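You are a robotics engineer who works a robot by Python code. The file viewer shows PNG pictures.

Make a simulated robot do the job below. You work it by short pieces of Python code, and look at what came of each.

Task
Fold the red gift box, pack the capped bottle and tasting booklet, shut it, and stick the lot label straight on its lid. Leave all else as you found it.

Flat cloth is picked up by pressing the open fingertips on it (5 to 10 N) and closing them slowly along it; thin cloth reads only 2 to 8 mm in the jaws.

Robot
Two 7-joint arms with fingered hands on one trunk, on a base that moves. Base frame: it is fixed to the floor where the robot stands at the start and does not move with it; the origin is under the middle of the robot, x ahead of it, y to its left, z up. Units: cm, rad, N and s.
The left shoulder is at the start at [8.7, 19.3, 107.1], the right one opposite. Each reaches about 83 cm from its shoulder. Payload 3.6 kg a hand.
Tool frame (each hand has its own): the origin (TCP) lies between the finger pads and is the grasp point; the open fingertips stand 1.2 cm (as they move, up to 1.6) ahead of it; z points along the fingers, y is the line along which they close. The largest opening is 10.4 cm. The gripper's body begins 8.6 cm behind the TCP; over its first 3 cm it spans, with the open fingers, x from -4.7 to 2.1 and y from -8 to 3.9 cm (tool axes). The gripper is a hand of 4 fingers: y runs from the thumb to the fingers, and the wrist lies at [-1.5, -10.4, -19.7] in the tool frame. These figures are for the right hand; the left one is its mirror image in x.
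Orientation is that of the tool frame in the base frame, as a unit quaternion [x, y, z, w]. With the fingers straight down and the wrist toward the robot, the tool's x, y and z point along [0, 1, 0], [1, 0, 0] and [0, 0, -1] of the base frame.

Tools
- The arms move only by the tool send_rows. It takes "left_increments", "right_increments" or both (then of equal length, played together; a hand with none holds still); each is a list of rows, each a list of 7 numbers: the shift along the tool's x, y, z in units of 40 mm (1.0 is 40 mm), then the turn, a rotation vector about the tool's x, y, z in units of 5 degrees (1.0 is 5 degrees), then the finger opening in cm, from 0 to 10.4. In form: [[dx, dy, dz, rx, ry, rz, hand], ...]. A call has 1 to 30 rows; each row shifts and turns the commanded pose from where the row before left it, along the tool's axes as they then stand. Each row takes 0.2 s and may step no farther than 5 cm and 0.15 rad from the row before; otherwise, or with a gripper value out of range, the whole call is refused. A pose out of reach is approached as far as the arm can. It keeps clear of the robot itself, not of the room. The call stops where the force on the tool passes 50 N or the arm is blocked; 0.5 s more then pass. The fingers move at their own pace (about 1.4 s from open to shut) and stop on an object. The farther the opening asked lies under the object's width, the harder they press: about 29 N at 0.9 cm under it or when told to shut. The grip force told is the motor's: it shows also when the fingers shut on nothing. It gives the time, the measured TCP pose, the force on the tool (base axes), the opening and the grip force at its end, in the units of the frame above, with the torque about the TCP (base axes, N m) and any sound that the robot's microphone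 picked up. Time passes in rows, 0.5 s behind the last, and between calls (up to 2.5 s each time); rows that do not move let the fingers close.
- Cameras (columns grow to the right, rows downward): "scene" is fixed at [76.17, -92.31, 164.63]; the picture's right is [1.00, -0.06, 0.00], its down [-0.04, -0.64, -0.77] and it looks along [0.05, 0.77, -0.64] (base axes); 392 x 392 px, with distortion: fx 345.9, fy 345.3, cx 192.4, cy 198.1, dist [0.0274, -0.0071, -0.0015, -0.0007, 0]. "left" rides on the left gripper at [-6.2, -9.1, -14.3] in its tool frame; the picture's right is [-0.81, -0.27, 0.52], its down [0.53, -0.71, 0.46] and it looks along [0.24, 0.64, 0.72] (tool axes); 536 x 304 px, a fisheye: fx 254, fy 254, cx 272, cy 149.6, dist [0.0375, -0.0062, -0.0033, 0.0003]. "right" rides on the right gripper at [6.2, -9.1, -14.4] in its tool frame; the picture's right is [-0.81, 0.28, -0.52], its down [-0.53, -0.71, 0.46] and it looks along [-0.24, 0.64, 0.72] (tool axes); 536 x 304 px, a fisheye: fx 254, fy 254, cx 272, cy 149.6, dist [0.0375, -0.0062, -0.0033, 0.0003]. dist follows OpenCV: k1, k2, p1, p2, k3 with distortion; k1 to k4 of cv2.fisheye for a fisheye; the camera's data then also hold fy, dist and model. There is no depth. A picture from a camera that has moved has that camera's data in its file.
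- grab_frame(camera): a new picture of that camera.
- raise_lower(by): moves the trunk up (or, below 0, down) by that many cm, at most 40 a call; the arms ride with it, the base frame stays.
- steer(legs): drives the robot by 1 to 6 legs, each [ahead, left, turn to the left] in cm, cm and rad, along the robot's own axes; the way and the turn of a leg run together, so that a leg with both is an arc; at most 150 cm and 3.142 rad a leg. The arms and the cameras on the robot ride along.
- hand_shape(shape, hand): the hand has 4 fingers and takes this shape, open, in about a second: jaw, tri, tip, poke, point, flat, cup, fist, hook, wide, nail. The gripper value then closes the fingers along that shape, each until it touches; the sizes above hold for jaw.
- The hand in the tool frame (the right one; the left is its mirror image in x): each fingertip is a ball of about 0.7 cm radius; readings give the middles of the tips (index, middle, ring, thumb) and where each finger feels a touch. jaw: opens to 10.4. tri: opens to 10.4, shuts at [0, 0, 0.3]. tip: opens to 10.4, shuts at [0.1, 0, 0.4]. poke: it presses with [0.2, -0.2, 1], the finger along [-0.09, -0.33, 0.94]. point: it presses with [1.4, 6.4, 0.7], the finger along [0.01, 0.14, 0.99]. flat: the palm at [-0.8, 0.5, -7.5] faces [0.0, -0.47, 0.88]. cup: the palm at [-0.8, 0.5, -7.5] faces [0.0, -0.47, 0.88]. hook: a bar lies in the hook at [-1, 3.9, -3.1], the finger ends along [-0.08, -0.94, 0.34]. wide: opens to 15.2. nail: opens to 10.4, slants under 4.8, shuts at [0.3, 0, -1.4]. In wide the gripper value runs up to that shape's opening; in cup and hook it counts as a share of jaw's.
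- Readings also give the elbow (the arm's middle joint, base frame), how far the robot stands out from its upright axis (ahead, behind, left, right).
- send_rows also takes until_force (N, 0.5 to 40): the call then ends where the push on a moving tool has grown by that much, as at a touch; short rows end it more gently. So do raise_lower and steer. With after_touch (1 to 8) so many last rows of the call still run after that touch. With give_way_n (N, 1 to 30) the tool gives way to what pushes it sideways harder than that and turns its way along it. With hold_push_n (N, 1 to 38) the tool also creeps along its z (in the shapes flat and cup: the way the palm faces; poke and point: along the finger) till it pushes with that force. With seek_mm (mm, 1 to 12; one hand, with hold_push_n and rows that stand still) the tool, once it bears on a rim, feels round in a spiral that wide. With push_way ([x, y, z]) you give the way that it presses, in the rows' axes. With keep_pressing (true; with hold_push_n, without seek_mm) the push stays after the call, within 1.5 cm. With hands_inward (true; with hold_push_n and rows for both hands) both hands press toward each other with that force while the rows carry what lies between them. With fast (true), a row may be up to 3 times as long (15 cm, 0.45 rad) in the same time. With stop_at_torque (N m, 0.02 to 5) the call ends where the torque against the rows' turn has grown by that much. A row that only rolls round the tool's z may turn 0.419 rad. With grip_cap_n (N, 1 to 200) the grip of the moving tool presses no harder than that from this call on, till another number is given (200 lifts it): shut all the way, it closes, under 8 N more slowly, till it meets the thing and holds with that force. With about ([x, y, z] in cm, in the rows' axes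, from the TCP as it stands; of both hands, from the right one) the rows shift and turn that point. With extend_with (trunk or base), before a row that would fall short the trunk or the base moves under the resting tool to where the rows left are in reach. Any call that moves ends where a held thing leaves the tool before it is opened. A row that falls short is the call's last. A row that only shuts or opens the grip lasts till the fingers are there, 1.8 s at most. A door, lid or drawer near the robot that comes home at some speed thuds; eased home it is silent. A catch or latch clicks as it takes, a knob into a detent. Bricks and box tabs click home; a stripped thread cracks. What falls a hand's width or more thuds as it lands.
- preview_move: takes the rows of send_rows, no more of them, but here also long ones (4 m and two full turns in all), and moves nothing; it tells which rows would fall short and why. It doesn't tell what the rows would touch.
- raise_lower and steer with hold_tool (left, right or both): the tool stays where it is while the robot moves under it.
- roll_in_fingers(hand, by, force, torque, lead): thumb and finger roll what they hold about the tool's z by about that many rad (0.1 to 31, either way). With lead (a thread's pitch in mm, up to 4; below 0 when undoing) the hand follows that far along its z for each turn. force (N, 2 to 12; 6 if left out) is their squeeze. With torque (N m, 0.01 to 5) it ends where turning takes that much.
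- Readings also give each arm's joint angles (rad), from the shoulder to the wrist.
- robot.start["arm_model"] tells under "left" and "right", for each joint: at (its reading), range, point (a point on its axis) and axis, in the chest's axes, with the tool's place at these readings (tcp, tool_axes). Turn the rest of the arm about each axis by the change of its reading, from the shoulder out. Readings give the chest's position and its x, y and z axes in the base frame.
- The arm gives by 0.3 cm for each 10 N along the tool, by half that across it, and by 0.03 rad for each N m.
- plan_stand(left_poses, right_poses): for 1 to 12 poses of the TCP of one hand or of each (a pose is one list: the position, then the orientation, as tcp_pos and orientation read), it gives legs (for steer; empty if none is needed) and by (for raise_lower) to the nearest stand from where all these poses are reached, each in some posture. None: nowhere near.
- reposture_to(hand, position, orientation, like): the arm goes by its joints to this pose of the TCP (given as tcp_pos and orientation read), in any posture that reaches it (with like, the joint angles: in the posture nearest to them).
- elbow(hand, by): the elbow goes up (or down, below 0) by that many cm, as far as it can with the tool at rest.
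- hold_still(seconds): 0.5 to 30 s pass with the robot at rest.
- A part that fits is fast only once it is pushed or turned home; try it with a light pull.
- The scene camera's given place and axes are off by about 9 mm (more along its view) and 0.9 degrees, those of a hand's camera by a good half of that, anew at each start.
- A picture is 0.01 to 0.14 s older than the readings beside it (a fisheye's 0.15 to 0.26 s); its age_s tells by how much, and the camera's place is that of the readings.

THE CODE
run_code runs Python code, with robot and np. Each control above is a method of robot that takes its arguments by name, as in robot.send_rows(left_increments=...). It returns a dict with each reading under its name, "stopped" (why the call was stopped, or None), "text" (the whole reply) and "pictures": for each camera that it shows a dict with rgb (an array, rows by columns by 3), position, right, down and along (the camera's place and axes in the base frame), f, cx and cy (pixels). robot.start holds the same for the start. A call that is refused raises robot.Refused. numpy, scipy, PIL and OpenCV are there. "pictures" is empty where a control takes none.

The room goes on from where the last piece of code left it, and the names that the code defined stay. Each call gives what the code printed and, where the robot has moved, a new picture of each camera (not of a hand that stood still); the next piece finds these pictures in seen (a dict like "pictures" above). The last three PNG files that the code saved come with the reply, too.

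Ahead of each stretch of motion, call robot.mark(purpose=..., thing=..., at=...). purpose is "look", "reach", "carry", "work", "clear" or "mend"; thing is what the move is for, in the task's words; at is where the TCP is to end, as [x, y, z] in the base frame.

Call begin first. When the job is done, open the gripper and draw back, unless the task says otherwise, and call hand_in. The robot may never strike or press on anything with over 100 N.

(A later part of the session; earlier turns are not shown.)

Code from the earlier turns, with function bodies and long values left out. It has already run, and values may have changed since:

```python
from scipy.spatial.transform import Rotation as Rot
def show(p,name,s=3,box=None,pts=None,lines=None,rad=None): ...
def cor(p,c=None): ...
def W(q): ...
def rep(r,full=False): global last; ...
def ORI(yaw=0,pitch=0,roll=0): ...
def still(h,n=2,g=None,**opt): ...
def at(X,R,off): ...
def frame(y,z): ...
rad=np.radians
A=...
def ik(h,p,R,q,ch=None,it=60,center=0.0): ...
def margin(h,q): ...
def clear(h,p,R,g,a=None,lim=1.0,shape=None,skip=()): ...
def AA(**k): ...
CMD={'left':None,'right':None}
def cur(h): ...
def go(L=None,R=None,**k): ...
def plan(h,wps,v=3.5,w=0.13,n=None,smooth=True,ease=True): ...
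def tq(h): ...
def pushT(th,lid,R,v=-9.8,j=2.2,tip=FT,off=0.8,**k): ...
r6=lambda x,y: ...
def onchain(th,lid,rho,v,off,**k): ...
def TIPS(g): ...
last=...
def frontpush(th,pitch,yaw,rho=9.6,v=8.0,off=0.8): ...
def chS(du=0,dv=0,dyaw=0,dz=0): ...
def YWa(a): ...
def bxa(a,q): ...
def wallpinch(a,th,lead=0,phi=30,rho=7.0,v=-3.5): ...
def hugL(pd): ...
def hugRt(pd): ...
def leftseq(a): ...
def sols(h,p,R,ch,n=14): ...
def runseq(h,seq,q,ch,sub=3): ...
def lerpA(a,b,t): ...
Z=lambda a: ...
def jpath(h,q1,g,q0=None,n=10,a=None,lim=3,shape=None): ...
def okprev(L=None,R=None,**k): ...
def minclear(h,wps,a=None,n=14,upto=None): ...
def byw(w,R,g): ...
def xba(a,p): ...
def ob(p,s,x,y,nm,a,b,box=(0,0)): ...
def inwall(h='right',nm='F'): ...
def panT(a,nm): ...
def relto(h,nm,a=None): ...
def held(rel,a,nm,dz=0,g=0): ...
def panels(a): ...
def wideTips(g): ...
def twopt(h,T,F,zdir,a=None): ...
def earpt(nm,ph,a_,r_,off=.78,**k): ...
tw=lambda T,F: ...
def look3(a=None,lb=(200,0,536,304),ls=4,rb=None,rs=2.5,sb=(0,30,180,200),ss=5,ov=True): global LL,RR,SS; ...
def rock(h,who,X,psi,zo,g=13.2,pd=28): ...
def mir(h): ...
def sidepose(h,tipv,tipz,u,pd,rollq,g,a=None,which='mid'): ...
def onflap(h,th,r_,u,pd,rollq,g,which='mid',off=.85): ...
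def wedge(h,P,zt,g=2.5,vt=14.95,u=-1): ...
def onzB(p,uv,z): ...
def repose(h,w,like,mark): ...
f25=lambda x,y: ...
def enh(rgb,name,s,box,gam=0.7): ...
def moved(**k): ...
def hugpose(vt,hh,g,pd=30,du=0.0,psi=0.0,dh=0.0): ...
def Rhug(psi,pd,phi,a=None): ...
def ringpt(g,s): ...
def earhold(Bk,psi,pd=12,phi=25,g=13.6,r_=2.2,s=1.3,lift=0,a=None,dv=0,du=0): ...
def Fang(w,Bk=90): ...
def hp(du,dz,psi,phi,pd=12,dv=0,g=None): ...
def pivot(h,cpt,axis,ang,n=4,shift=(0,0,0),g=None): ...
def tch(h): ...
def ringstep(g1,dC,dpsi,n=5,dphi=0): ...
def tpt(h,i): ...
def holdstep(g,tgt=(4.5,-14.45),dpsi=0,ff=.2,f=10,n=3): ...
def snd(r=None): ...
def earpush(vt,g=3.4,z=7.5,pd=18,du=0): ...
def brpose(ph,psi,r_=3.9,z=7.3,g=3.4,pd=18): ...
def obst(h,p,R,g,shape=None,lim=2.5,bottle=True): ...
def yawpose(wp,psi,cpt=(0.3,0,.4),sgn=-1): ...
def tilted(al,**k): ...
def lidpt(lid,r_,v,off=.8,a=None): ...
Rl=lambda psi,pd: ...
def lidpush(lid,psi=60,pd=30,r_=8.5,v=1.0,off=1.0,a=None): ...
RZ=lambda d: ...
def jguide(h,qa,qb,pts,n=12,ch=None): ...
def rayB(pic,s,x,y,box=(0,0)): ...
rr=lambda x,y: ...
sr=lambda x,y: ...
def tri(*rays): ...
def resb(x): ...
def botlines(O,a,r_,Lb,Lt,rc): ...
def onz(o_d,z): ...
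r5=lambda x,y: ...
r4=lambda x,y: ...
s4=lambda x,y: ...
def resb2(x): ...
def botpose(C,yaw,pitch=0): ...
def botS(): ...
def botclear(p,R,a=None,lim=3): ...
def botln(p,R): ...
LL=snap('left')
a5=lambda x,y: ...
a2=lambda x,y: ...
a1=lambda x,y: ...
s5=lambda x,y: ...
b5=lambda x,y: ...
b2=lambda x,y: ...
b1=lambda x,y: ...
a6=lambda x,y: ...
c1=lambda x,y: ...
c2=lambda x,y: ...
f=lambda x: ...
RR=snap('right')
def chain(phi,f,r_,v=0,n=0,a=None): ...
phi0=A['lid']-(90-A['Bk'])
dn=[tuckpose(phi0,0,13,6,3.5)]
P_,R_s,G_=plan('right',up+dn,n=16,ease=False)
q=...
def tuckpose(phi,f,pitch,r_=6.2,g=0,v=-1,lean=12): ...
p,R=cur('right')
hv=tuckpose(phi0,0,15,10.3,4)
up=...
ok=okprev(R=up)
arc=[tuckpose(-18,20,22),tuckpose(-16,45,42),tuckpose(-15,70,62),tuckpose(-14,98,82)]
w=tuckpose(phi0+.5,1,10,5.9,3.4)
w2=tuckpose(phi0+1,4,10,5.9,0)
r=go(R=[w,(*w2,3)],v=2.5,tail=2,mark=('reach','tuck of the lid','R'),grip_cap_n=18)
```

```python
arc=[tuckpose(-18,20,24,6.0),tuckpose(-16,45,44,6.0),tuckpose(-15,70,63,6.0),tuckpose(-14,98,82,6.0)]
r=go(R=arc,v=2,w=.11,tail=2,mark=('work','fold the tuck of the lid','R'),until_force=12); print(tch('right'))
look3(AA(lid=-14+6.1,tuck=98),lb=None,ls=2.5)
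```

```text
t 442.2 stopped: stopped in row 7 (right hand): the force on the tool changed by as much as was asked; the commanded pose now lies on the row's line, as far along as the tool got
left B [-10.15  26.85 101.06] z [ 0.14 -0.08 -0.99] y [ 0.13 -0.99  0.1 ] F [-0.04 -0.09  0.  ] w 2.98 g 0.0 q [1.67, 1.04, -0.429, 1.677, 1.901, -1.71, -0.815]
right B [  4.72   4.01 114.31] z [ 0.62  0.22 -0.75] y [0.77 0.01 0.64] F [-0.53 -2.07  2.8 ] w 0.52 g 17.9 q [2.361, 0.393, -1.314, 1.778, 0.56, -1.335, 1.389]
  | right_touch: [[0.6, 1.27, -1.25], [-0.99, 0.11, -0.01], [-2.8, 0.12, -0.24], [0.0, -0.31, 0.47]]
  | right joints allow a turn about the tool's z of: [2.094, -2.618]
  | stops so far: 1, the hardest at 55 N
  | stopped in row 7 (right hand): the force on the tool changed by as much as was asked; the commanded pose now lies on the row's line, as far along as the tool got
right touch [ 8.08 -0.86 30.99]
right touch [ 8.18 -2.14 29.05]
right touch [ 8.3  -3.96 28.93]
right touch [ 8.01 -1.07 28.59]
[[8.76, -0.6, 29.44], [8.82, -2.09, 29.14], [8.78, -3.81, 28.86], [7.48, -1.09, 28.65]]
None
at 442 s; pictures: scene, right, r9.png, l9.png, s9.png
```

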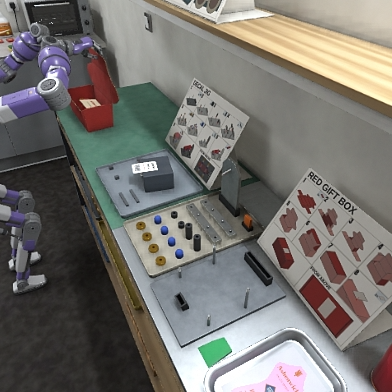

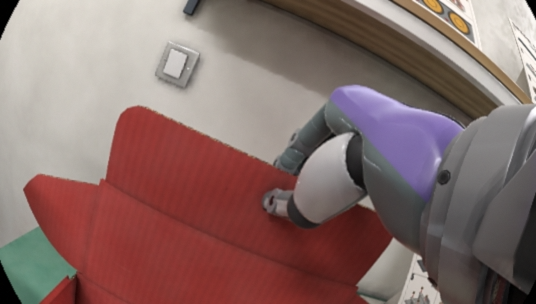

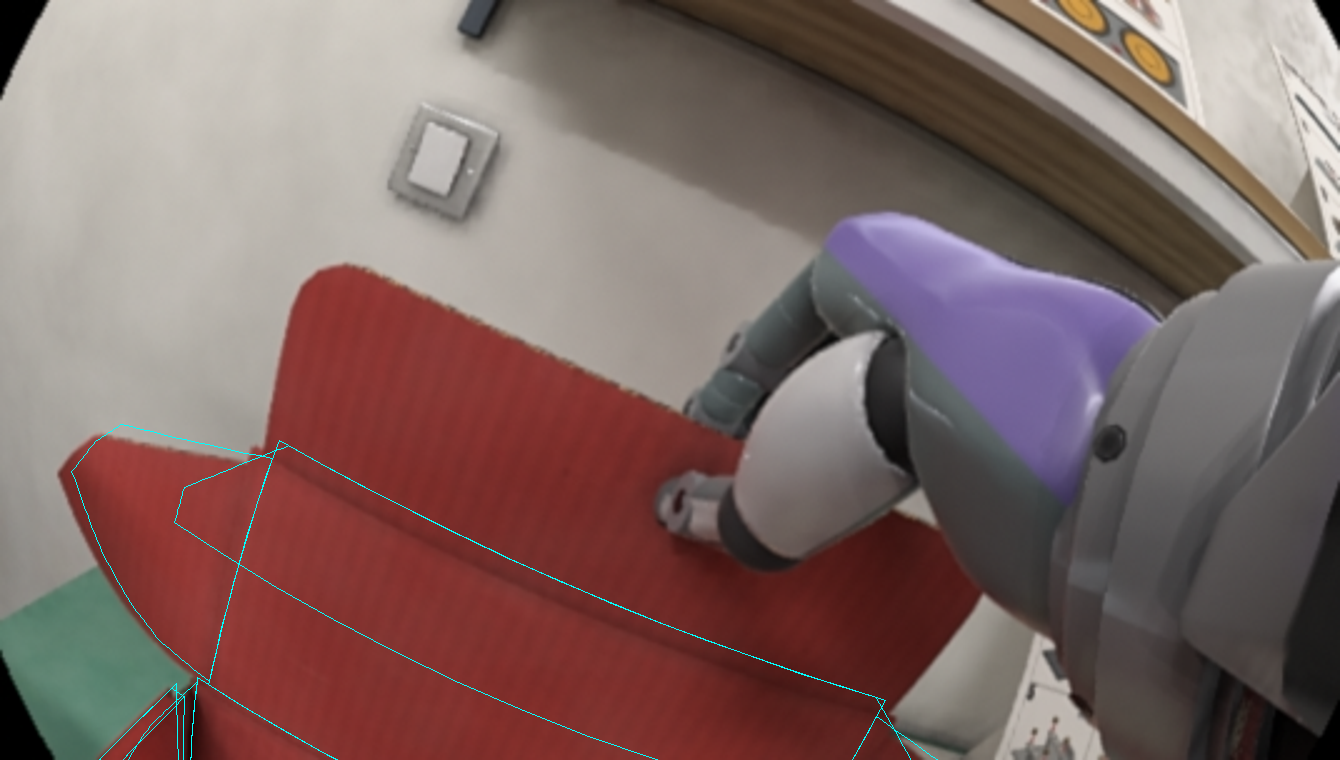

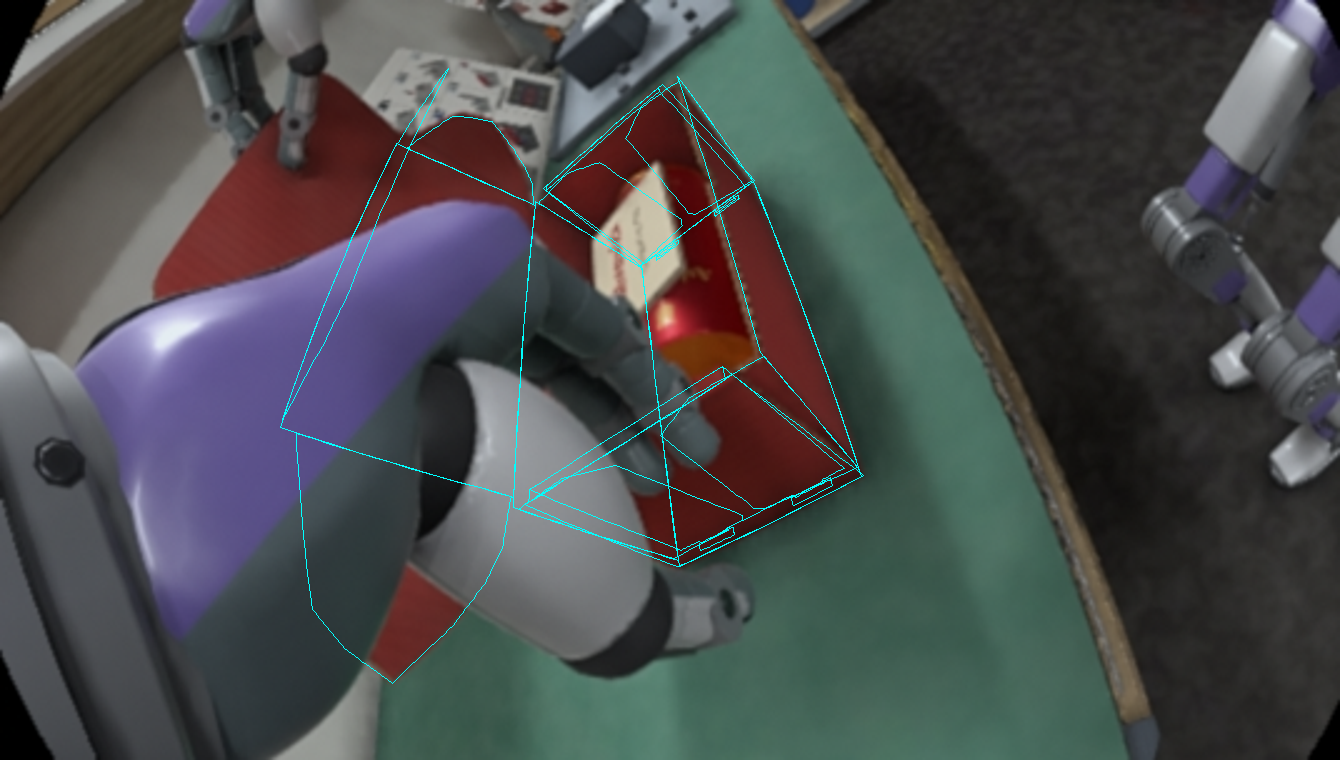

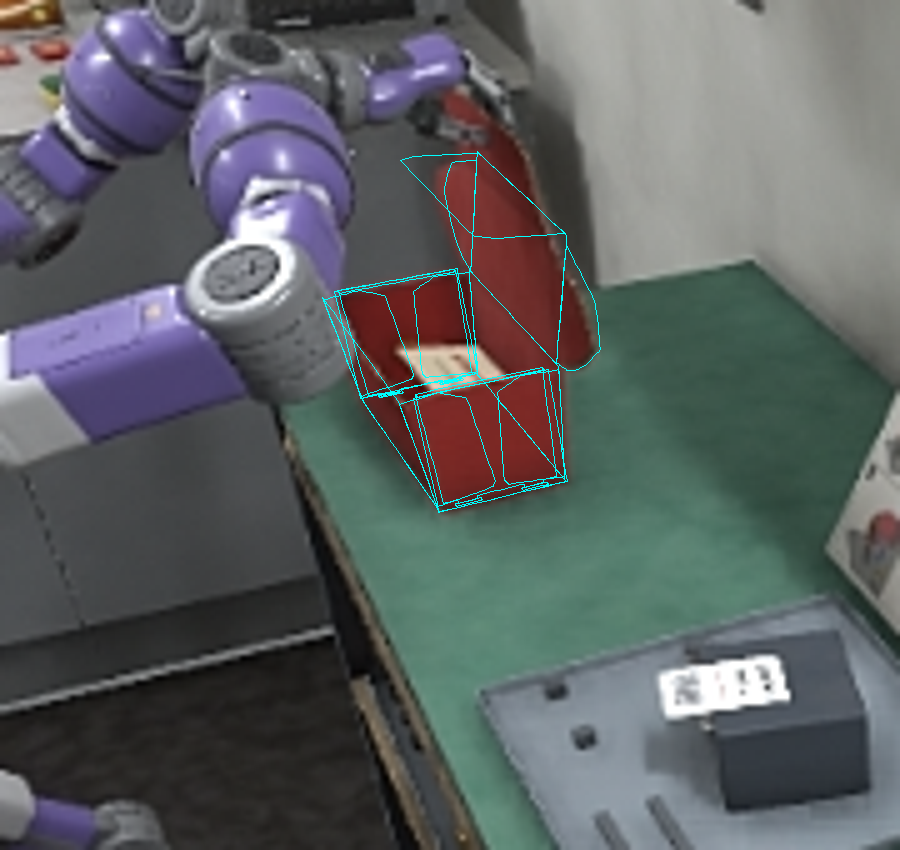

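```python
arc=[tuckpose(-12,36,50,6.1),tuckpose(-13,55,62,6.1),tuckpose(-13,75,73,6.1),tuckpose(-13,98,83,6.1)]
print(okprev(R=arc))
r=go(R=arc,v=2,w=.11,tail=2,mark=('work','fold the tuck of the lid','R'),until_force=24); print(tch('right'))
look3(AA(lid=-13+6.1,tuck=98),lb=None,ls=2.5)
```

```text
(True, 8, 'every row is in reach')
t 445.9 stopped: None
left B [-10.16  26.82 101.07] z [ 0.14 -0.08 -0.99] y [ 0.13 -0.99  0.1 ] F [-0.75 -0.42 -1.1 ] w 2.98 g 0.1 q [1.66, 1.042, -0.431, 1.677, 1.901, -1.705, -0.819]
right B [  0.47   3.99 108.7 ] z [ 0.97  0.2  -0.11] y [0.12 0.   0.99] F [ 0.04 -3.44  4.8 ] w 0.31 g 18.1 q [2.066, 0.447, -1.693, 2.033, -0.703, -1.473, 1.777]
  | left_mean force: [-0.22, -0.41, 0.2]
  | right_mean force: [0.9, -3.73, 4.59]
  | right_touch: [[0.76, 0.07, 0.25], [-1.12, 0.08, 0.29], [-2.85, 0.13, 0.02], [0.03, -0.14, 0.21]]
  | right joints allow a turn about the tool's z of: [2.269, -1.745]
  | stops so far: 1, the hardest at 55 N
right touch [ 3.8  -0.38 23.59]
right touch [ 4.23 -2.21 23.55]
right touch [ 4.33 -3.96 23.58]
right touch [ 3.89 -1.1  23.37]
[[3.93, -0.4, 23.98], [4.26, -2.19, 24.05], [4.26, -3.94, 24.05], [3.86, -1.05, 22.86]]
None
at 446 s; pictures: scene, right, r9.png, l9.png, s9.png
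```

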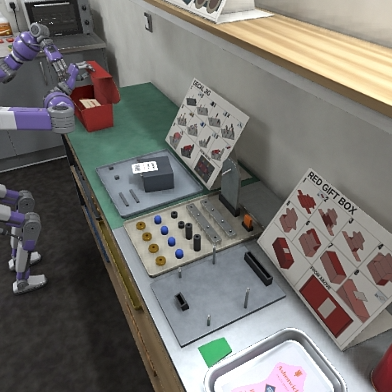

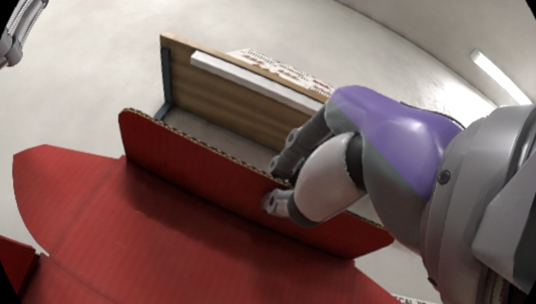

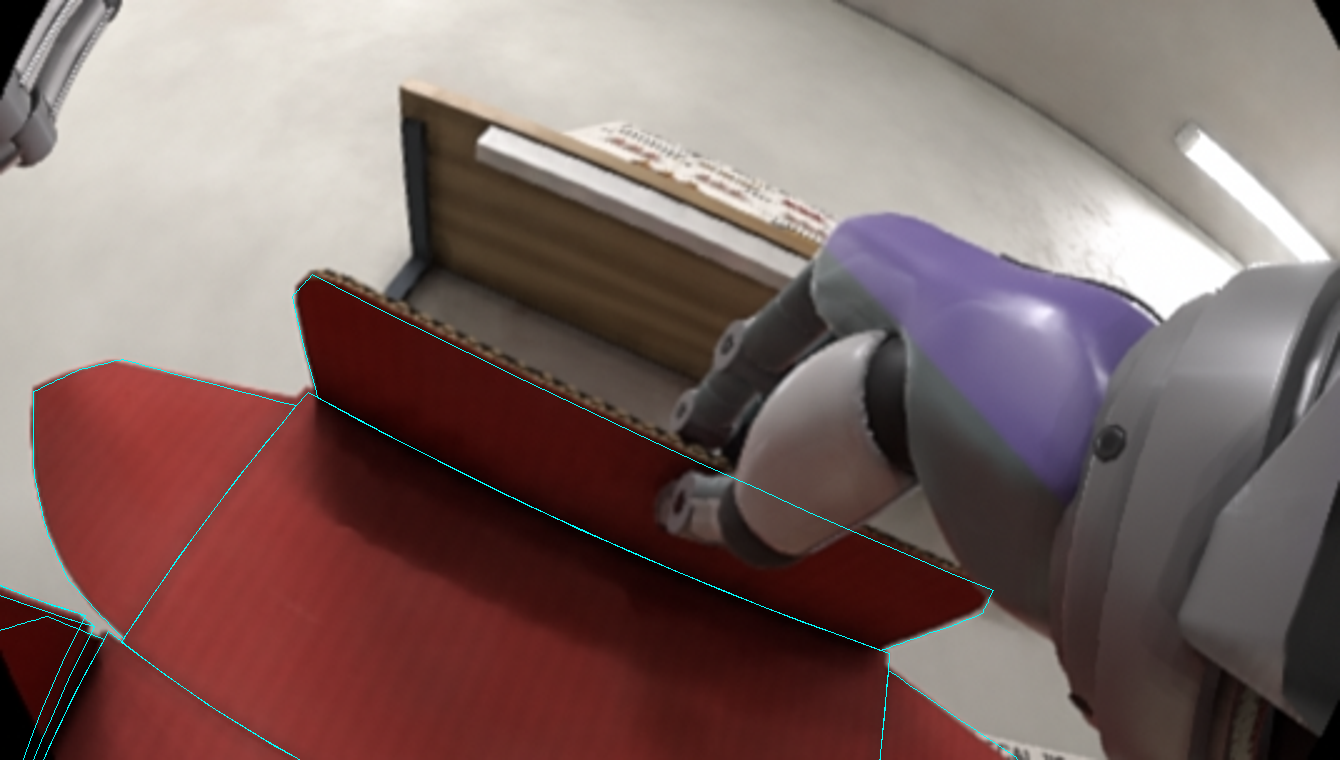

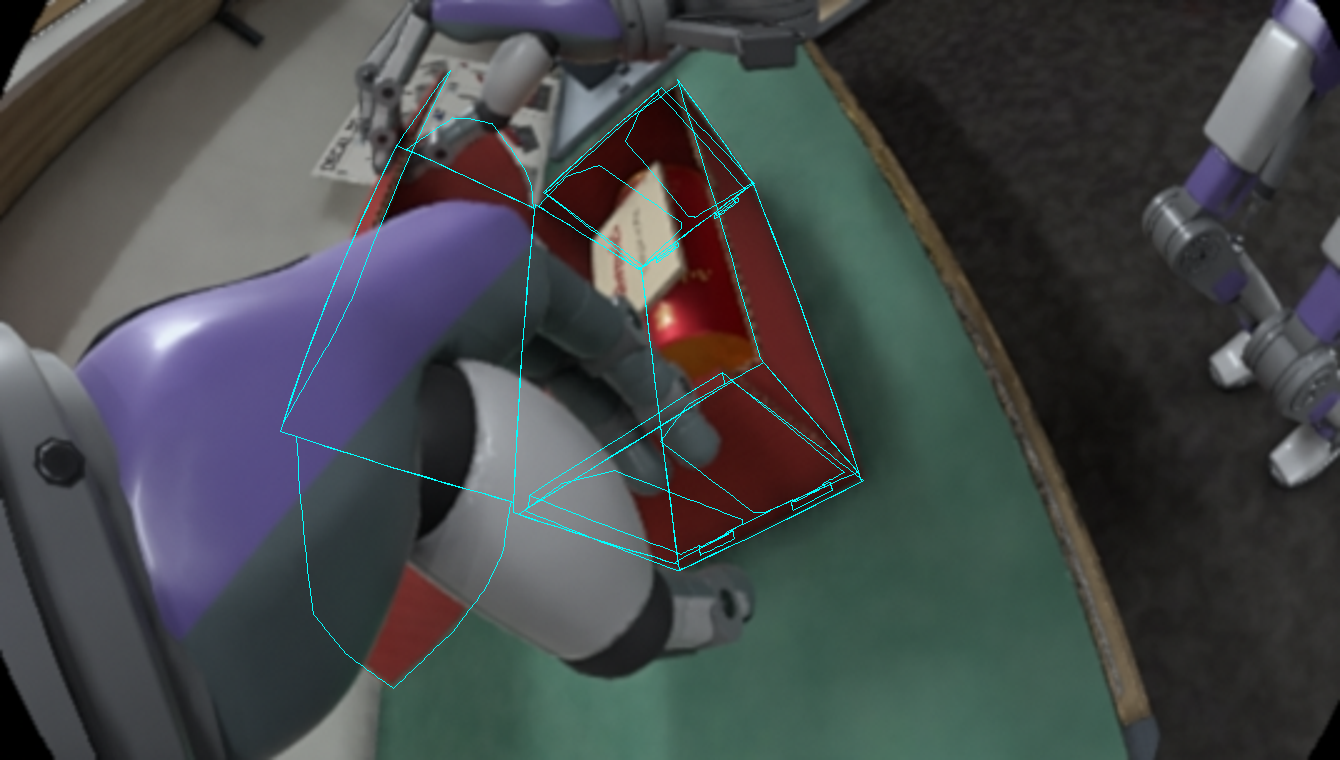

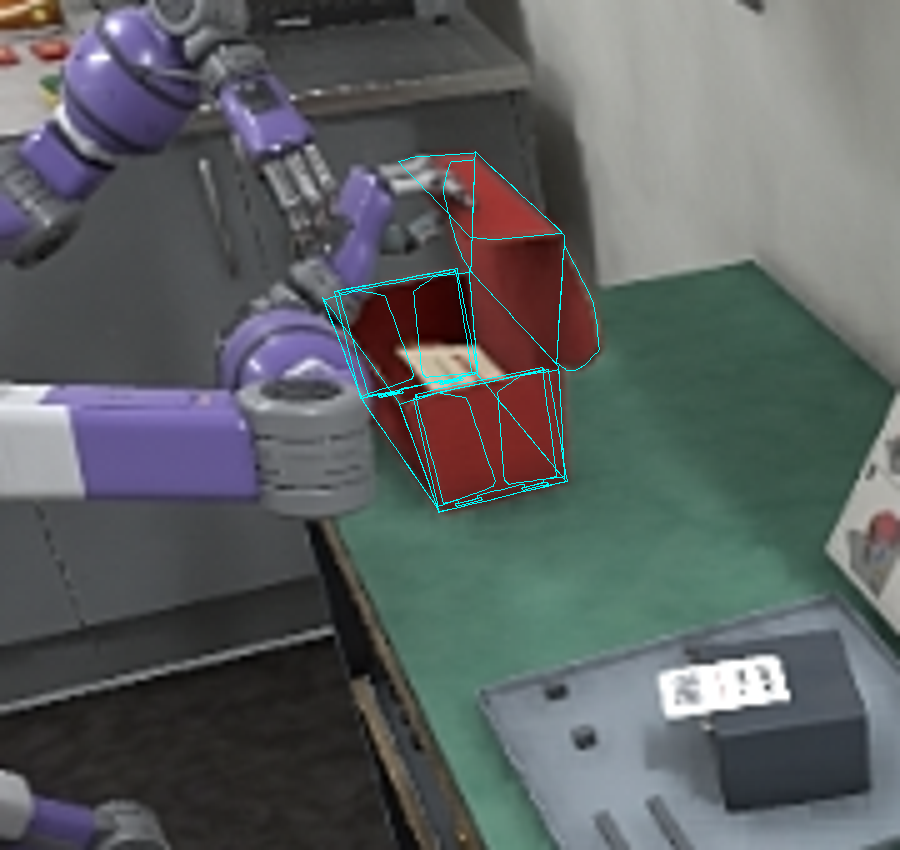

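```python
def lidfr(phi,a=None):
    a=a or A; t=rad(a['Bk']); return np.array([6.2+11.35*np.cos(t),0,11.35*np.sin(t)]),np.array([-np.sin(rad(phi)),0,np.cos(rad(phi))]),np.array([np.cos(rad(phi)),0,np.sin(rad(phi))])
def corner(h,phi,ta,tv,tn,g,pit=20,psi=17,a=None):
    "thumb tip at lid coords (ta along the lid, tv sideways, tn behind it)"
    a=a or A; s=1 if h=='left' else -1; H,d,n=lidfr(phi,a); V=np.array([0,s,0.])
    y=np.cos(rad(psi))*n-np.sin(rad(psi))*V; z0=-np.sin(rad(psi))*n-np.cos(rad(psi))*V; z=np.cos(rad(pit))*z0-np.sin(rad(pit))*d
    R=YWa(a)*frame(y,z); tp=wideTips(g)[3]
    return (at(bxa(a,H+ta*d+tv*V+tn*n),R,tp),R,g)
def onfl(h,phi,de,ta,b,g,**k): return corner(h,phi,ta,13.18+b*np.cos(rad(de))+.8*np.sin(rad(de)),-b*np.sin(rad(de))+.8*np.cos(rad(de)),g,**k)
def flapseq(h,p0=-17,**k):
    return [corner(h,p0,5,21.3,2.6,5,**k),onfl(h,p0+2,15,4.8,8,5.3,**k),onfl(h,p0+5,40,5,7.8,6,**k),onfl(h,p0+6,65,6.3,6,6.5,**k),onfl(h,p0+5,94,7.5,5,6.2,**k),onfl(h,p0+10,94,7.5,5,4.7,**k),onfl(h,15,94,7.5,5,4.7,**k),onfl(h,42,94,7.5,5,4.7,**k)]
for h in('right','left'):
  for du in(0,8):
    ch=chS(du=du)
    for pit in(10,30,45):
        seq=[w[:2] for w in flapseq(h,pit=pit)]
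        for q in sols(h,*seq[0],ch,n=8):
            if abs(q[2])>2.2 or q[1]<0: continue
            o,qe=runseq(h,seq,q,ch,sub=2)
            if all(x.startswith('0.0') for x in o[1:]): print(h,du,pit,q.round(1),min(float(x.split('/')[1]) for x in o),qe.round(1))
```

```text
right 8 10 [ 1.6  0.6 -0.4  1.1  2.  -1.4  0.6] 0.57 [ 1.   0.4  0.   1.9  1.8 -1.1 -0. ]
right 8 30 [ 1.8  0.6 -0.5  1.1 -1.4  1.5 -2.6] 0.06 [ 1.   0.9 -0.3  2.2 -1.5  0.6 -2.9]
right 8 30 [ 1.8  0.6 -0.5  1.1  1.8 -1.5  0.5] 0.32 [ 1.   0.9 -0.2  2.2  1.6 -0.7  0.2]
right 8 45 [ 2.   0.7 -0.9  1.1 -1.3  1.5 -2.7] 0.16 [ 1.5  1.2 -0.9  2.4 -2.2  0.4 -2.2]
right 8 45 [ 1.9  0.6 -0.8  1.1  1.7 -1.5  0.5] 0.16 [ 1.3  1.2 -0.7  2.4  1.  -0.5  0.8]
left 8 10 [-0.7  2.5  0.3  0.8  0.8  1.5  2.9] 0.09 [-0.3  2.   0.4  1.8  0.7  1.   1.6]
left 8 10 [ 1.7  0.7 -0.4  0.8  2.  -1.6  0.4] 0.4 [ 1.   0.5  0.3  1.8  2.  -1.3 -0.1]
left 8 30 [-0.6  2.5  0.3  0.7  0.5  1.4  2.9] 0.06 [0.2 1.8 0.1 2.  0.6 0.5 1.6]
left 8 30 [ 2.3  0.2  2.   0.7 -1.1 -2.  -0.4] 0.03 [ 2.9 -0.   2.4  2.  -1.3 -2.  -2.1]
left 8 30 [ 1.9  0.8 -0.8  0.7  2.1 -1.6  0.3] 0.4 [ 0.8  0.7  0.2  2.   1.8 -1.1 -0.1]
left 8 30 [2.4 0.2 2.2 0.7 1.8 1.9 2.7] 0.06 [2.9 0.  2.5 2.  1.8 1.9 1. ]
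left 8 45 [-0.5  2.5  0.4  0.8  0.3  1.3  2.8] 0.03 [ 0.6  1.7 -0.2  2.2  0.4  0.2  1.6]
left 8 45 [-0.8  2.3  1.5  0.8  2.4 -1.4  0.1] 0.24 [-0.2  1.5  0.8  2.2  2.4 -0.2 -0.4]
at 446 s; pictures: none, as the robot has not moved
```

```python
ST=np.array([9,4,0.]); PIT=15
AT=AA(lid=-11,tuck=55)
abv={h:corner(h,-17,15,22.5,3.5,5,pit=30) for h in('left','right')}
p,R=cur('right')
wr=[(p+[-.3,0,.6],R,3.0,2),(p+[-4.5,-1,2.5],R,3.0),(np.array([-6,-10,112.5]),ORI(0,48,18),4),(abv['right'][0]-ST,abv['right'][1],5)]
wl=[(abv['left'][0]-ST,abv['left'][1],5)]
for h,w in(('right',wr),('left',wl)):
    q=last[h+'_joint angles']; P_,R_s,G_=plan(h,w,n=14,ease=False)
    for i in range(len(P_)):
        q,e=ik(h,P_[i],R_s[i],q,center=.1,it=25); print(h,P_[i],'%.1f %.2f'%(e,margin(h,q)),q.round(1),clear(h,P_[i],R_s[i],G_[i],AT,lim=2) if i>1 else '')
    print([clear(h,w[-1][0]+ST*t,w[-1][1],5,AT,lim=3) for t in(.3,.6,1)])
    print(runseq(h,[abv[h][:2]]+[x[:2] for x in flapseq(h,pit=PIT)],q,chS(du=9,dv=4),sub=2))
print(okprev(L=wl,R=wr))
```

```text
right [  0.47   3.99 108.7 ] 0.0 0.48 [ 1.9  0.5 -1.5  2.  -0.8 -1.4  1.7] 
right [  0.32   3.99 109.03] 0.0 0.47 [ 1.8  0.4 -1.4  2.  -0.8 -1.3  1.6] 
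right [ -2.54   3.52 110.55] 0.0 0.35 [ 1.8  0.4 -1.3  2.2 -0.8 -1.3  1.5] {}
right [ -4.68   1.5  111.61] 0.0 0.21 [ 1.7  0.4 -1.2  2.3 -0.6 -1.4  1.3] {}
right [ -5.43  -2.36 112.1 ] 0.0 0.10 [ 1.7  0.5 -1.   2.4 -0.4 -1.5  1.2] {}
right [ -5.86  -6.71 112.39] 0.0 0.04 [ 1.7  0.5 -0.8  2.5 -0.1 -1.7  1.1] {}
right [ -6.    -9.93 112.5 ] 0.0 0.06 [ 1.7  0.6 -0.7  2.5  0.2 -1.8  1.2] {}
right [ -5.81 -11.97 112.46] 0.0 0.12 [ 1.7  0.7 -0.5  2.4  0.5 -1.7  1.3] {}
right [ -5.22 -13.91 112.33] 0.0 0.23 [ 1.8  0.8 -0.5  2.3  0.8 -1.5  1.3] {}
right [ -4.25 -15.72 112.09] 0.0 0.39 [ 1.8  0.9 -0.5  2.1  1.1 -1.4  1.2] {}
right [ -2.9  -17.33 111.74] 0.0 0.58 [ 1.8  0.9 -0.5  1.9  1.3 -1.3  1.1] {}
right [ -1.18 -18.69 111.27] 0.0 0.68 [ 1.8  0.9 -0.5  1.7  1.5 -1.3  0.9] {}
right [  0.9  -19.72 110.67] 0.0 0.61 [ 1.9  0.8 -0.6  1.4  1.7 -1.4  0.7] {}
right [  3.32 -20.39 109.92] 0.0 0.49 [ 2.   0.7 -0.6  1.1  1.8 -1.5  0.6] {}
right [  6.07 -20.63 109.02] 0.0 0.29 [ 2.2  0.5 -0.7  0.3  1.8 -1.7  0.3] {}
[{}, {}, {}]
(['0.0/0.29', '0.0/0.43', '0.0/0.56', '0.0/0.61', '0.0/0.66', '0.0/0.70', '0.0/0.74', '0.0/0.62', '0.0/0.52'], array([ 0.92,  0.5 ,  0.13,  1.99,  1.85, -1.14, -0.03]))
left [-10.16  26.82 101.07] 0.0 0.36 [ 1.7  1.1 -0.5  1.7  2.  -1.6 -0.8] 
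left [ -9.01  26.55 101.64] 0.0 0.37 [ 1.8  1.1 -0.7  1.6  2.  -1.6 -0.8] 
left [ -7.87  26.29 102.21] 0.0 0.37 [ 1.9  1.  -0.7  1.5  2.  -1.6 -0.7] {}
left [ -6.72  26.02 102.77] 0.0 0.37 [ 1.9  1.  -0.8  1.4  2.  -1.6 -0.6] {}
left [ -5.58  25.75 103.34] 0.0 0.36 [ 2.   1.  -0.8  1.3  2.  -1.6 -0.5] {}
left [ -4.43  25.49 103.91] 0.0 0.36 [ 2.   0.9 -0.9  1.2  2.  -1.7 -0.5] {}
left [ -3.28  25.22 104.48] 0.0 0.34 [ 2.1  0.9 -0.9  1.1  2.  -1.7 -0.4] {}
left [ -2.14  24.95 105.05] 0.0 0.33 [ 2.1  0.8 -0.9  1.   2.  -1.7 -0.3] {}
left [ -0.99  24.68 105.61] 0.0 0.32 [ 2.1  0.8 -0.9  0.9  2.  -1.7 -0.2] {'dL:ring': 2.0, 'dL:ringtip': 2.0}
left [  0.15  24.42 106.18] 0.0 0.31 [ 2.1  0.8 -0.9  0.8  2.  -1.7 -0.1] {'dL:ringtip': 1.1, 'dL:ring': 1.2, 'dL:middletip': 1.9}
left [  1.3   24.15 106.75] 0.0 0.30 [ 2.1  0.7 -0.9  0.7  2.  -1.7 -0.1] {'dL:ringtip': 0.3, 'dL:ring': 1.0, 'dL:middletip': 1.2}
left [  2.45  23.88 107.32] 0.0 0.29 [ 2.2  0.7 -0.9  0.6  2.  -1.7  0. ] {'dL:ringtip': -0.3, 'dL:middletip': 0.6, 'dL:ring': 1.2, 'dL:indextip': 1.8}
left [  3.59  23.62 107.88] 0.0 0.28 [ 2.2  0.6 -0.8  0.5  1.9 -1.7  0.1] {'dL:ringtip': -0.8, 'dL:middletip': 0.0, 'dL:indextip': 1.1, 'dL:ring': 1.8}
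left [  4.74  23.35 108.45] 0.0 0.27 [ 2.2  0.6 -0.8  0.4  1.9 -1.7  0.2] {'dL:ringtip': 0.0, 'dL:middletip': 0.1, 'dL:indextip': 1.2}
left [  5.88  23.08 109.02] 0.1 0.17 [ 2.3  0.5 -0.8  0.2  1.8 -1.7  0.2] {'dL:ringtip': 0.9, 'dL:middletip': 1.1}
[{}, {}, {}]
(['0.1/0.17', '0.0/0.41', '0.0/0.53', '0.0/0.58', '0.0/0.63', '0.0/0.68', '0.0/0.71', '0.0/0.64', '0.0/0.53'], array([ 0.89,  0.51,  0.22,  1.98,  1.88, -1.19, -0.05]))
(True, 22, 'every row is in reach')
at 446 s; pictures: scene
```

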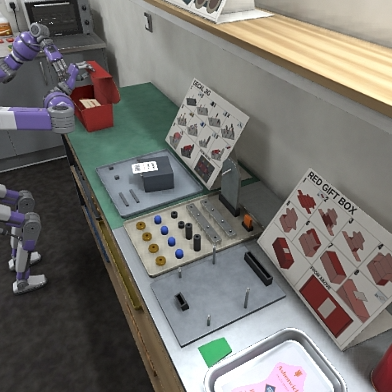

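```python
side={h:corner(h,-17,8,29,-4,5,pit=22) for h in('left','right')}
wr=[(p+[-.3,0,.6],R,3.0,2),(p+[-3.6,-1.5,2.5],R*Rot.from_euler('x',0),3.0),(np.array([-3.5,-11,112]),ORI(0,52,15),4),(np.array([-3,-22,109]),ORI(0,18,42),5),(side['right'][0]-ST,side['right'][1],5)]
wl=[(side['left'][0]-ST,side['left'][1],5)]
def inseq(h): return [corner(h,-17,6,26,1.8,5,pit=PIT+3),corner(h,-17,5,21.3,2.2,5,pit=PIT)]
for h,w in(('right',wr),('left',wl)):
    q=last[h+'_joint angles']; P_,R_s,G_=plan(h,w,n=14,ease=False)
    for i in range(len(P_)):
        q,e=ik(h,P_[i],R_s[i],q,center=.1,it=25); 
        if i%2==0: print(h,P_[i],'%.1f %.2f'%(e,margin(h,q)),q.round(1),clear(h,P_[i],R_s[i],G_[i],AT,lim=2) if i>1 else '')
    print([clear(h,w[-1][0]+ST*t,w[-1][1],5,AT,lim=3) for t in(.3,.6,1)],[clear(h,*x,AT,lim=2) for x in inseq(h)])
    print(runseq(h,[side[h][:2]]+[x[:2] for x in inseq(h)+flapseq(h,pit=PIT)[1:]],q,chS(du=9,dv=4),sub=2))
print(okprev(L=wl,R=wr))
```

```text
right [  0.47   3.99 108.7 ] 0.0 0.48 [ 1.9  0.5 -1.5  2.  -0.8 -1.4  1.7] 
right [ -2.71   2.94 110.93] 0.0 0.33 [ 1.8  0.5 -1.3  2.2 -0.8 -1.3  1.4] {}
right [ -3.45  -5.03 111.87] 0.0 0.13 [ 1.7  0.6 -1.   2.4 -0.3 -1.5  1.2] {}
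right [ -3.46 -13.17 111.86] 0.0 0.13 [ 1.7  0.8 -0.7  2.4  0.4 -1.6  1.3] {}
right [ -3.13 -19.18 110.28] 0.0 0.31 [ 1.6  1.  -0.5  2.2  0.9 -1.2  1.2] {}
right [ -3.   -23.05 108.42] 0.0 0.61 [ 1.6  1.1 -0.4  1.9  1.5 -1.1  1. ] {}
right [ -3.02 -25.79 106.55] 0.0 0.69 [ 1.6  1.  -0.4  1.5  1.9 -1.3  0.7] {}
right [ -3.13 -27.19 104.47] 0.0 0.39 [ 1.7  0.9 -0.4  1.1  2.1 -1.6  0.5] {}
[{}, {}, {}] [{}, {'dR:thumbtip': 1.4, 'dR:thumb': 1.5}]
(['0.0/0.39', '0.0/0.41', '0.0/0.48', '0.0/0.55', '0.0/0.61', '0.0/0.66', '0.0/0.70', '0.0/0.74', '0.0/0.62', '0.0/0.52'], array([ 0.92,  0.5 ,  0.13,  1.99,  1.85, -1.14, -0.03]))
left [-10.16  26.82 101.07] 0.0 0.36 [ 1.7  1.1 -0.5  1.7  2.  -1.6 -0.8] 
left [ -9.19  27.21 101.56] 0.0 0.38 [ 1.8  1.1 -0.7  1.5  2.  -1.6 -0.7] {}
left [ -8.22  27.6  102.04] 0.0 0.37 [ 1.9  1.1 -0.8  1.4  2.1 -1.6 -0.5] {}
left [ -7.25  28.   102.53] 0.0 0.35 [ 1.9  1.  -0.8  1.3  2.1 -1.7 -0.4] {}
left [ -6.28  28.39 103.02] 0.0 0.34 [ 1.9  1.  -0.8  1.2  2.2 -1.7 -0.2] {}
left [ -5.31  28.78 103.5 ] 0.0 0.34 [ 1.9  1.  -0.7  1.1  2.2 -1.7  0. ] {}
left [ -4.34  29.17 103.99] 0.0 0.36 [ 1.8  1.  -0.6  1.1  2.2 -1.6  0.2] {}
left [ -3.37  29.56 104.47] 0.0 0.40 [ 1.7  1.  -0.6  1.1  2.2 -1.6  0.5] {}
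[{}, {'dL:middletip': 2.1, 'dL:indextip': 2.3, 'dL:ringtip': 2.8}, {}] [{}, {'dL:thumbtip': 1.4, 'dL:thumb': 1.5}]
(['0.0/0.38', '0.0/0.39', '0.0/0.45', '0.0/0.53', '0.0/0.58', '0.0/0.63', '0.0/0.68', '0.0/0.71', '0.0/0.64', '0.0/0.53'], array([ 0.89,  0.51,  0.22,  1.98,  1.88, -1.19, -0.05]))
(True, 22, 'every row is in reach')
at 446 s; pictures: scene
```

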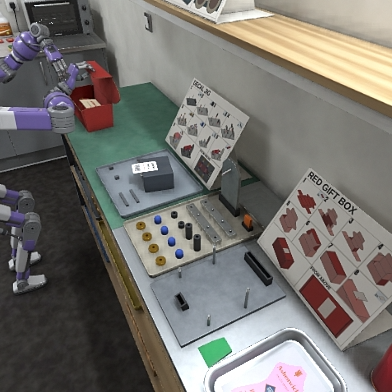

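```python
robot.mark(purpose='clear',thing='tuck of the lid',at=[round(float(x),1) for x in W(wr[1][0])])
r=go(R=wr[:2],v=2.5,ease=False,grip_cap_n=200)
if r['stopped']: r=go(R=wr[1:2],v=2.5)
ok=okprev(L=wl,R=wr[2:]); print(ok)
if ok[0]: r=go(L=wl,R=wr[2:],v=4,mark=('reach','dust flaps of the lid','R'))
if not r['stopped'] and ok[0]:
    robot.mark(purpose='reach',thing='dust flaps of the lid',at=[round(float(x),1) for x in W(side['right'][0])])
    r=rep(robot.steer(legs=[[9,4,0]])); CMD['left']=CMD['right']=None
look3(AT,lb=None,ls=2.5)
```

```text
t 447.2 stopped: None
left B [-10.12  26.85 101.07] z [ 0.14 -0.08 -0.99] y [ 0.13 -0.99  0.1 ] F [-1.09 -1.15 -0.7 ] w 2.98 g 0.0 q [1.679, 1.038, -0.429, 1.674, 1.902, -1.716, -0.81]
right B [ -2.89   2.74 110.98] z [ 0.97  0.21 -0.12] y [0.12 0.   0.99] F [-0.16  1.07  0.4 ] w 2.97 g 0.0 q [2.121, 0.501, -1.66, 2.206, -0.63, -1.546, 1.684]
  | right joints allow a turn about the tool's z of: [1.92, -1.571]
  | stops so far: 1, the hardest at 55 N
(True, 19, 'every row is in reach')
t 451.5 stopped: None
left B [ -3.4   29.72 104.35] z [-0.37 -0.89 -0.28] y [ 0.91 -0.29 -0.28] F [ 0.23 -0.44  0.2 ] w 4.83 g 0.1 q [1.71, 0.955, -0.497, 1.059, 2.114, -1.637, 0.499]
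right B [ -3.23 -27.13 104.54] z [-0.36  0.89 -0.27] y [ 0.92  0.29 -0.28] F [ 0.04  0.31 -0.3 ] w 4.93 g 0.0 q [1.969, 1.073, -1.087, 1.131, 2.463, -1.408, 0.387]
  | left joints allow a turn about the tool's z of: [1.047, -1.047]
  | right joints allow a turn about the tool's z of: [1.222, -1.222]
  | stops so far: 1, the hardest at 55 N
t 453.0 stopped: None
left B [  5.82  33.76 104.27] z [-0.37 -0.89 -0.28] y [ 0.91 -0.29 -0.28] F [ 0.14 -0.18 -0.8 ] w 4.83 g 0.0 q [1.71, 0.955, -0.497, 1.058, 2.114, -1.637, 0.496]
right B [  5.75 -23.28 104.32] z [-0.37  0.89 -0.28] y [ 0.92  0.29 -0.27] F [0.45 0.01 0.  ] w 4.93 g 0.0 q [1.97, 1.075, -1.087, 1.133, 2.461, -1.407, 0.389]
  | stops so far: 1, the hardest at 55 N
at 453 s; pictures: scene, right, left, r9.png, l9.png, s9.png
```

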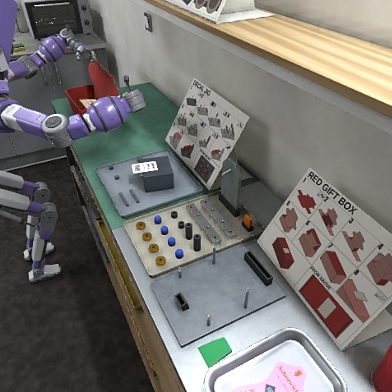

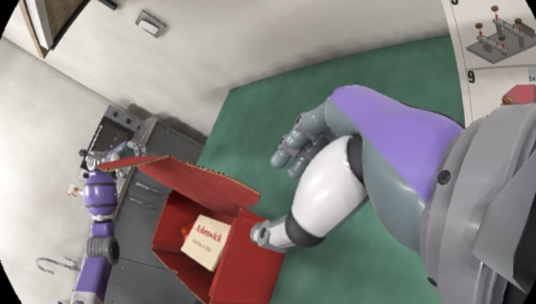

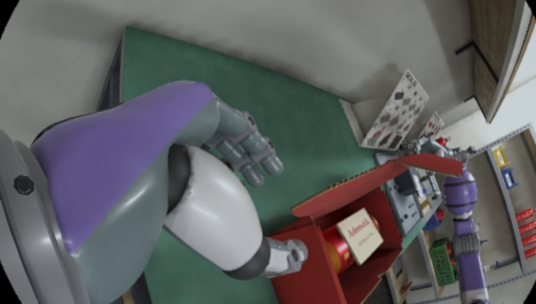

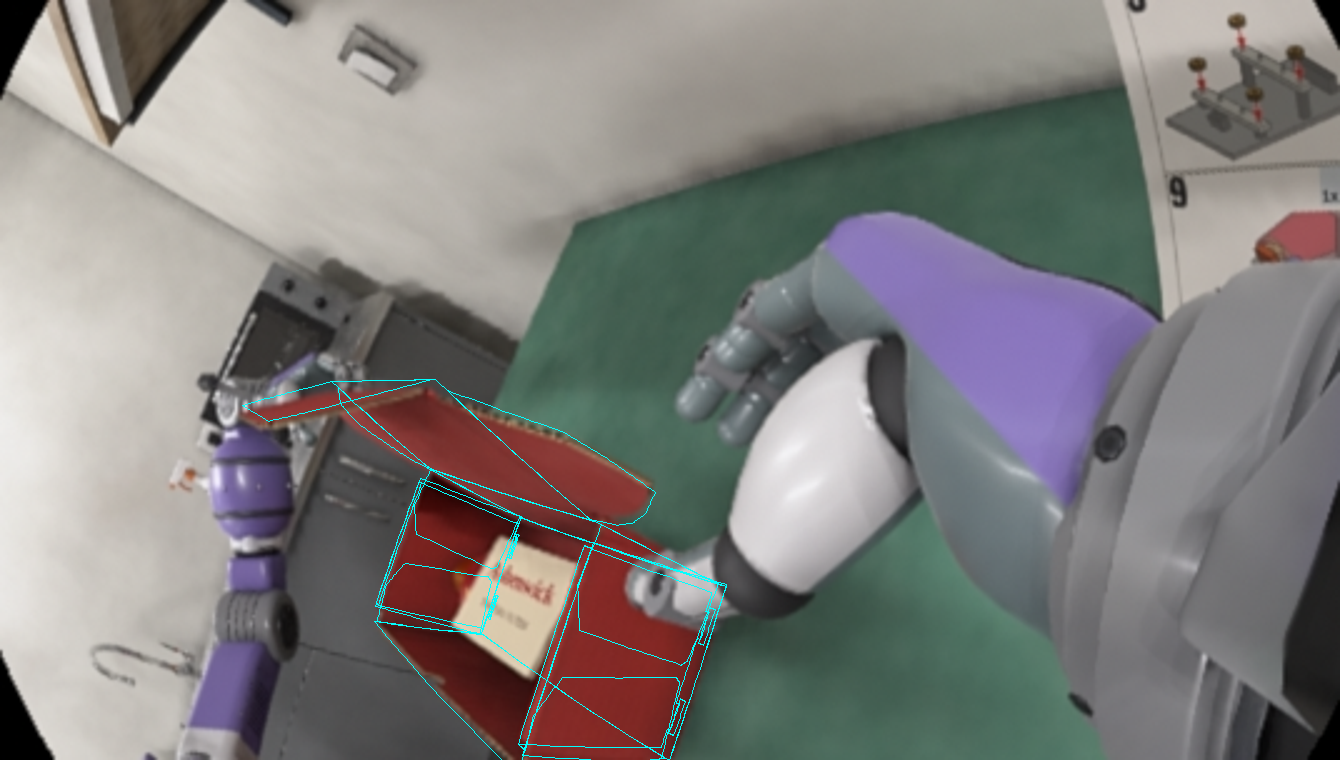

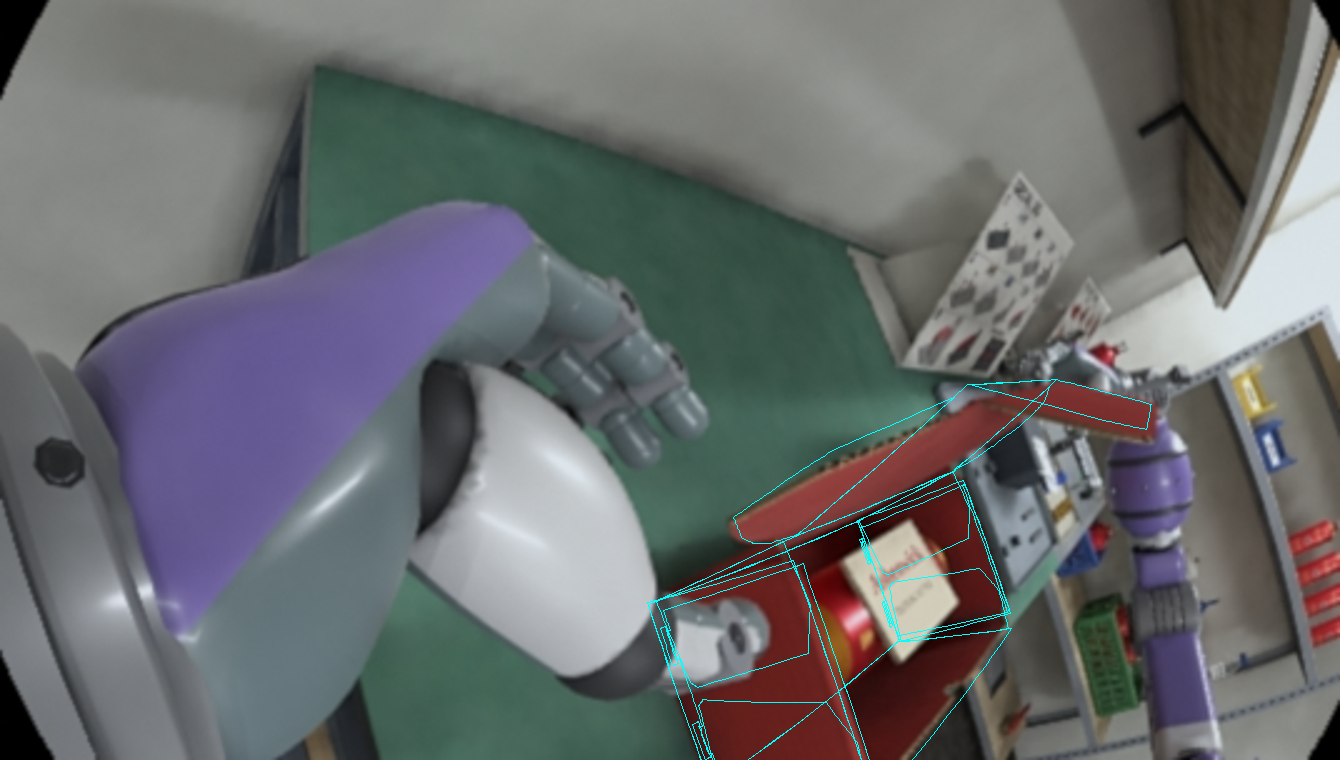

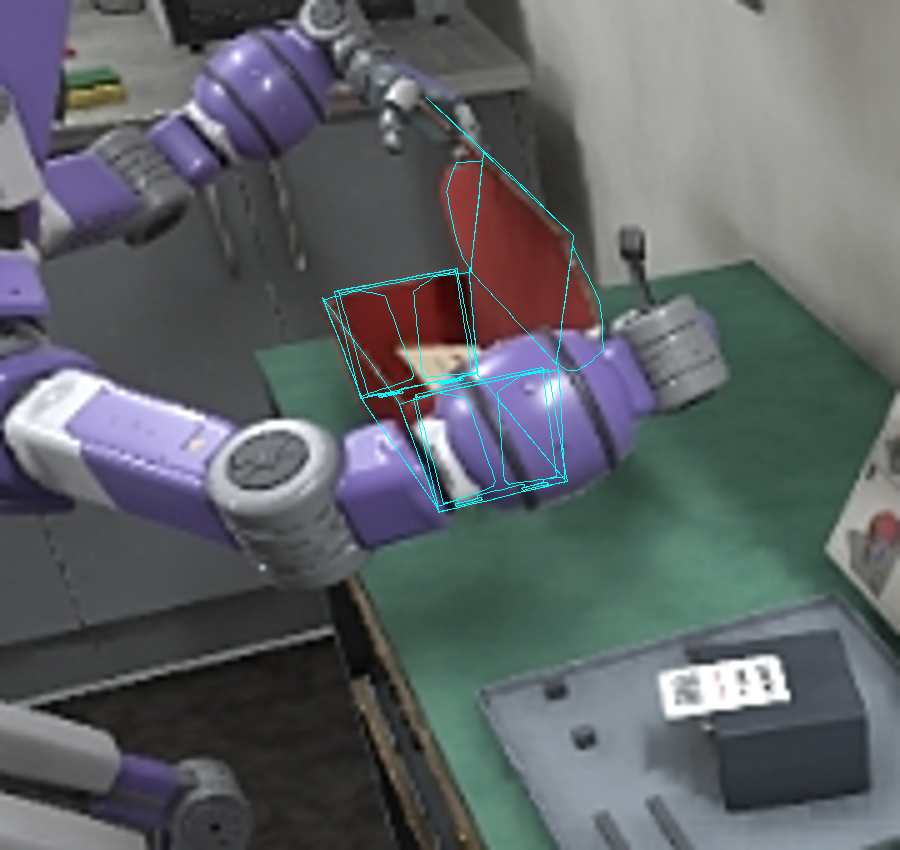

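```python
show(cor(RR),'r9.png',s=6,box=(85,140,305,304)); show(cor(LL),'l9.png',s=6,box=(250,140,475,304))
```

```text
at 453 s; pictures: r9.png, l9.png
```

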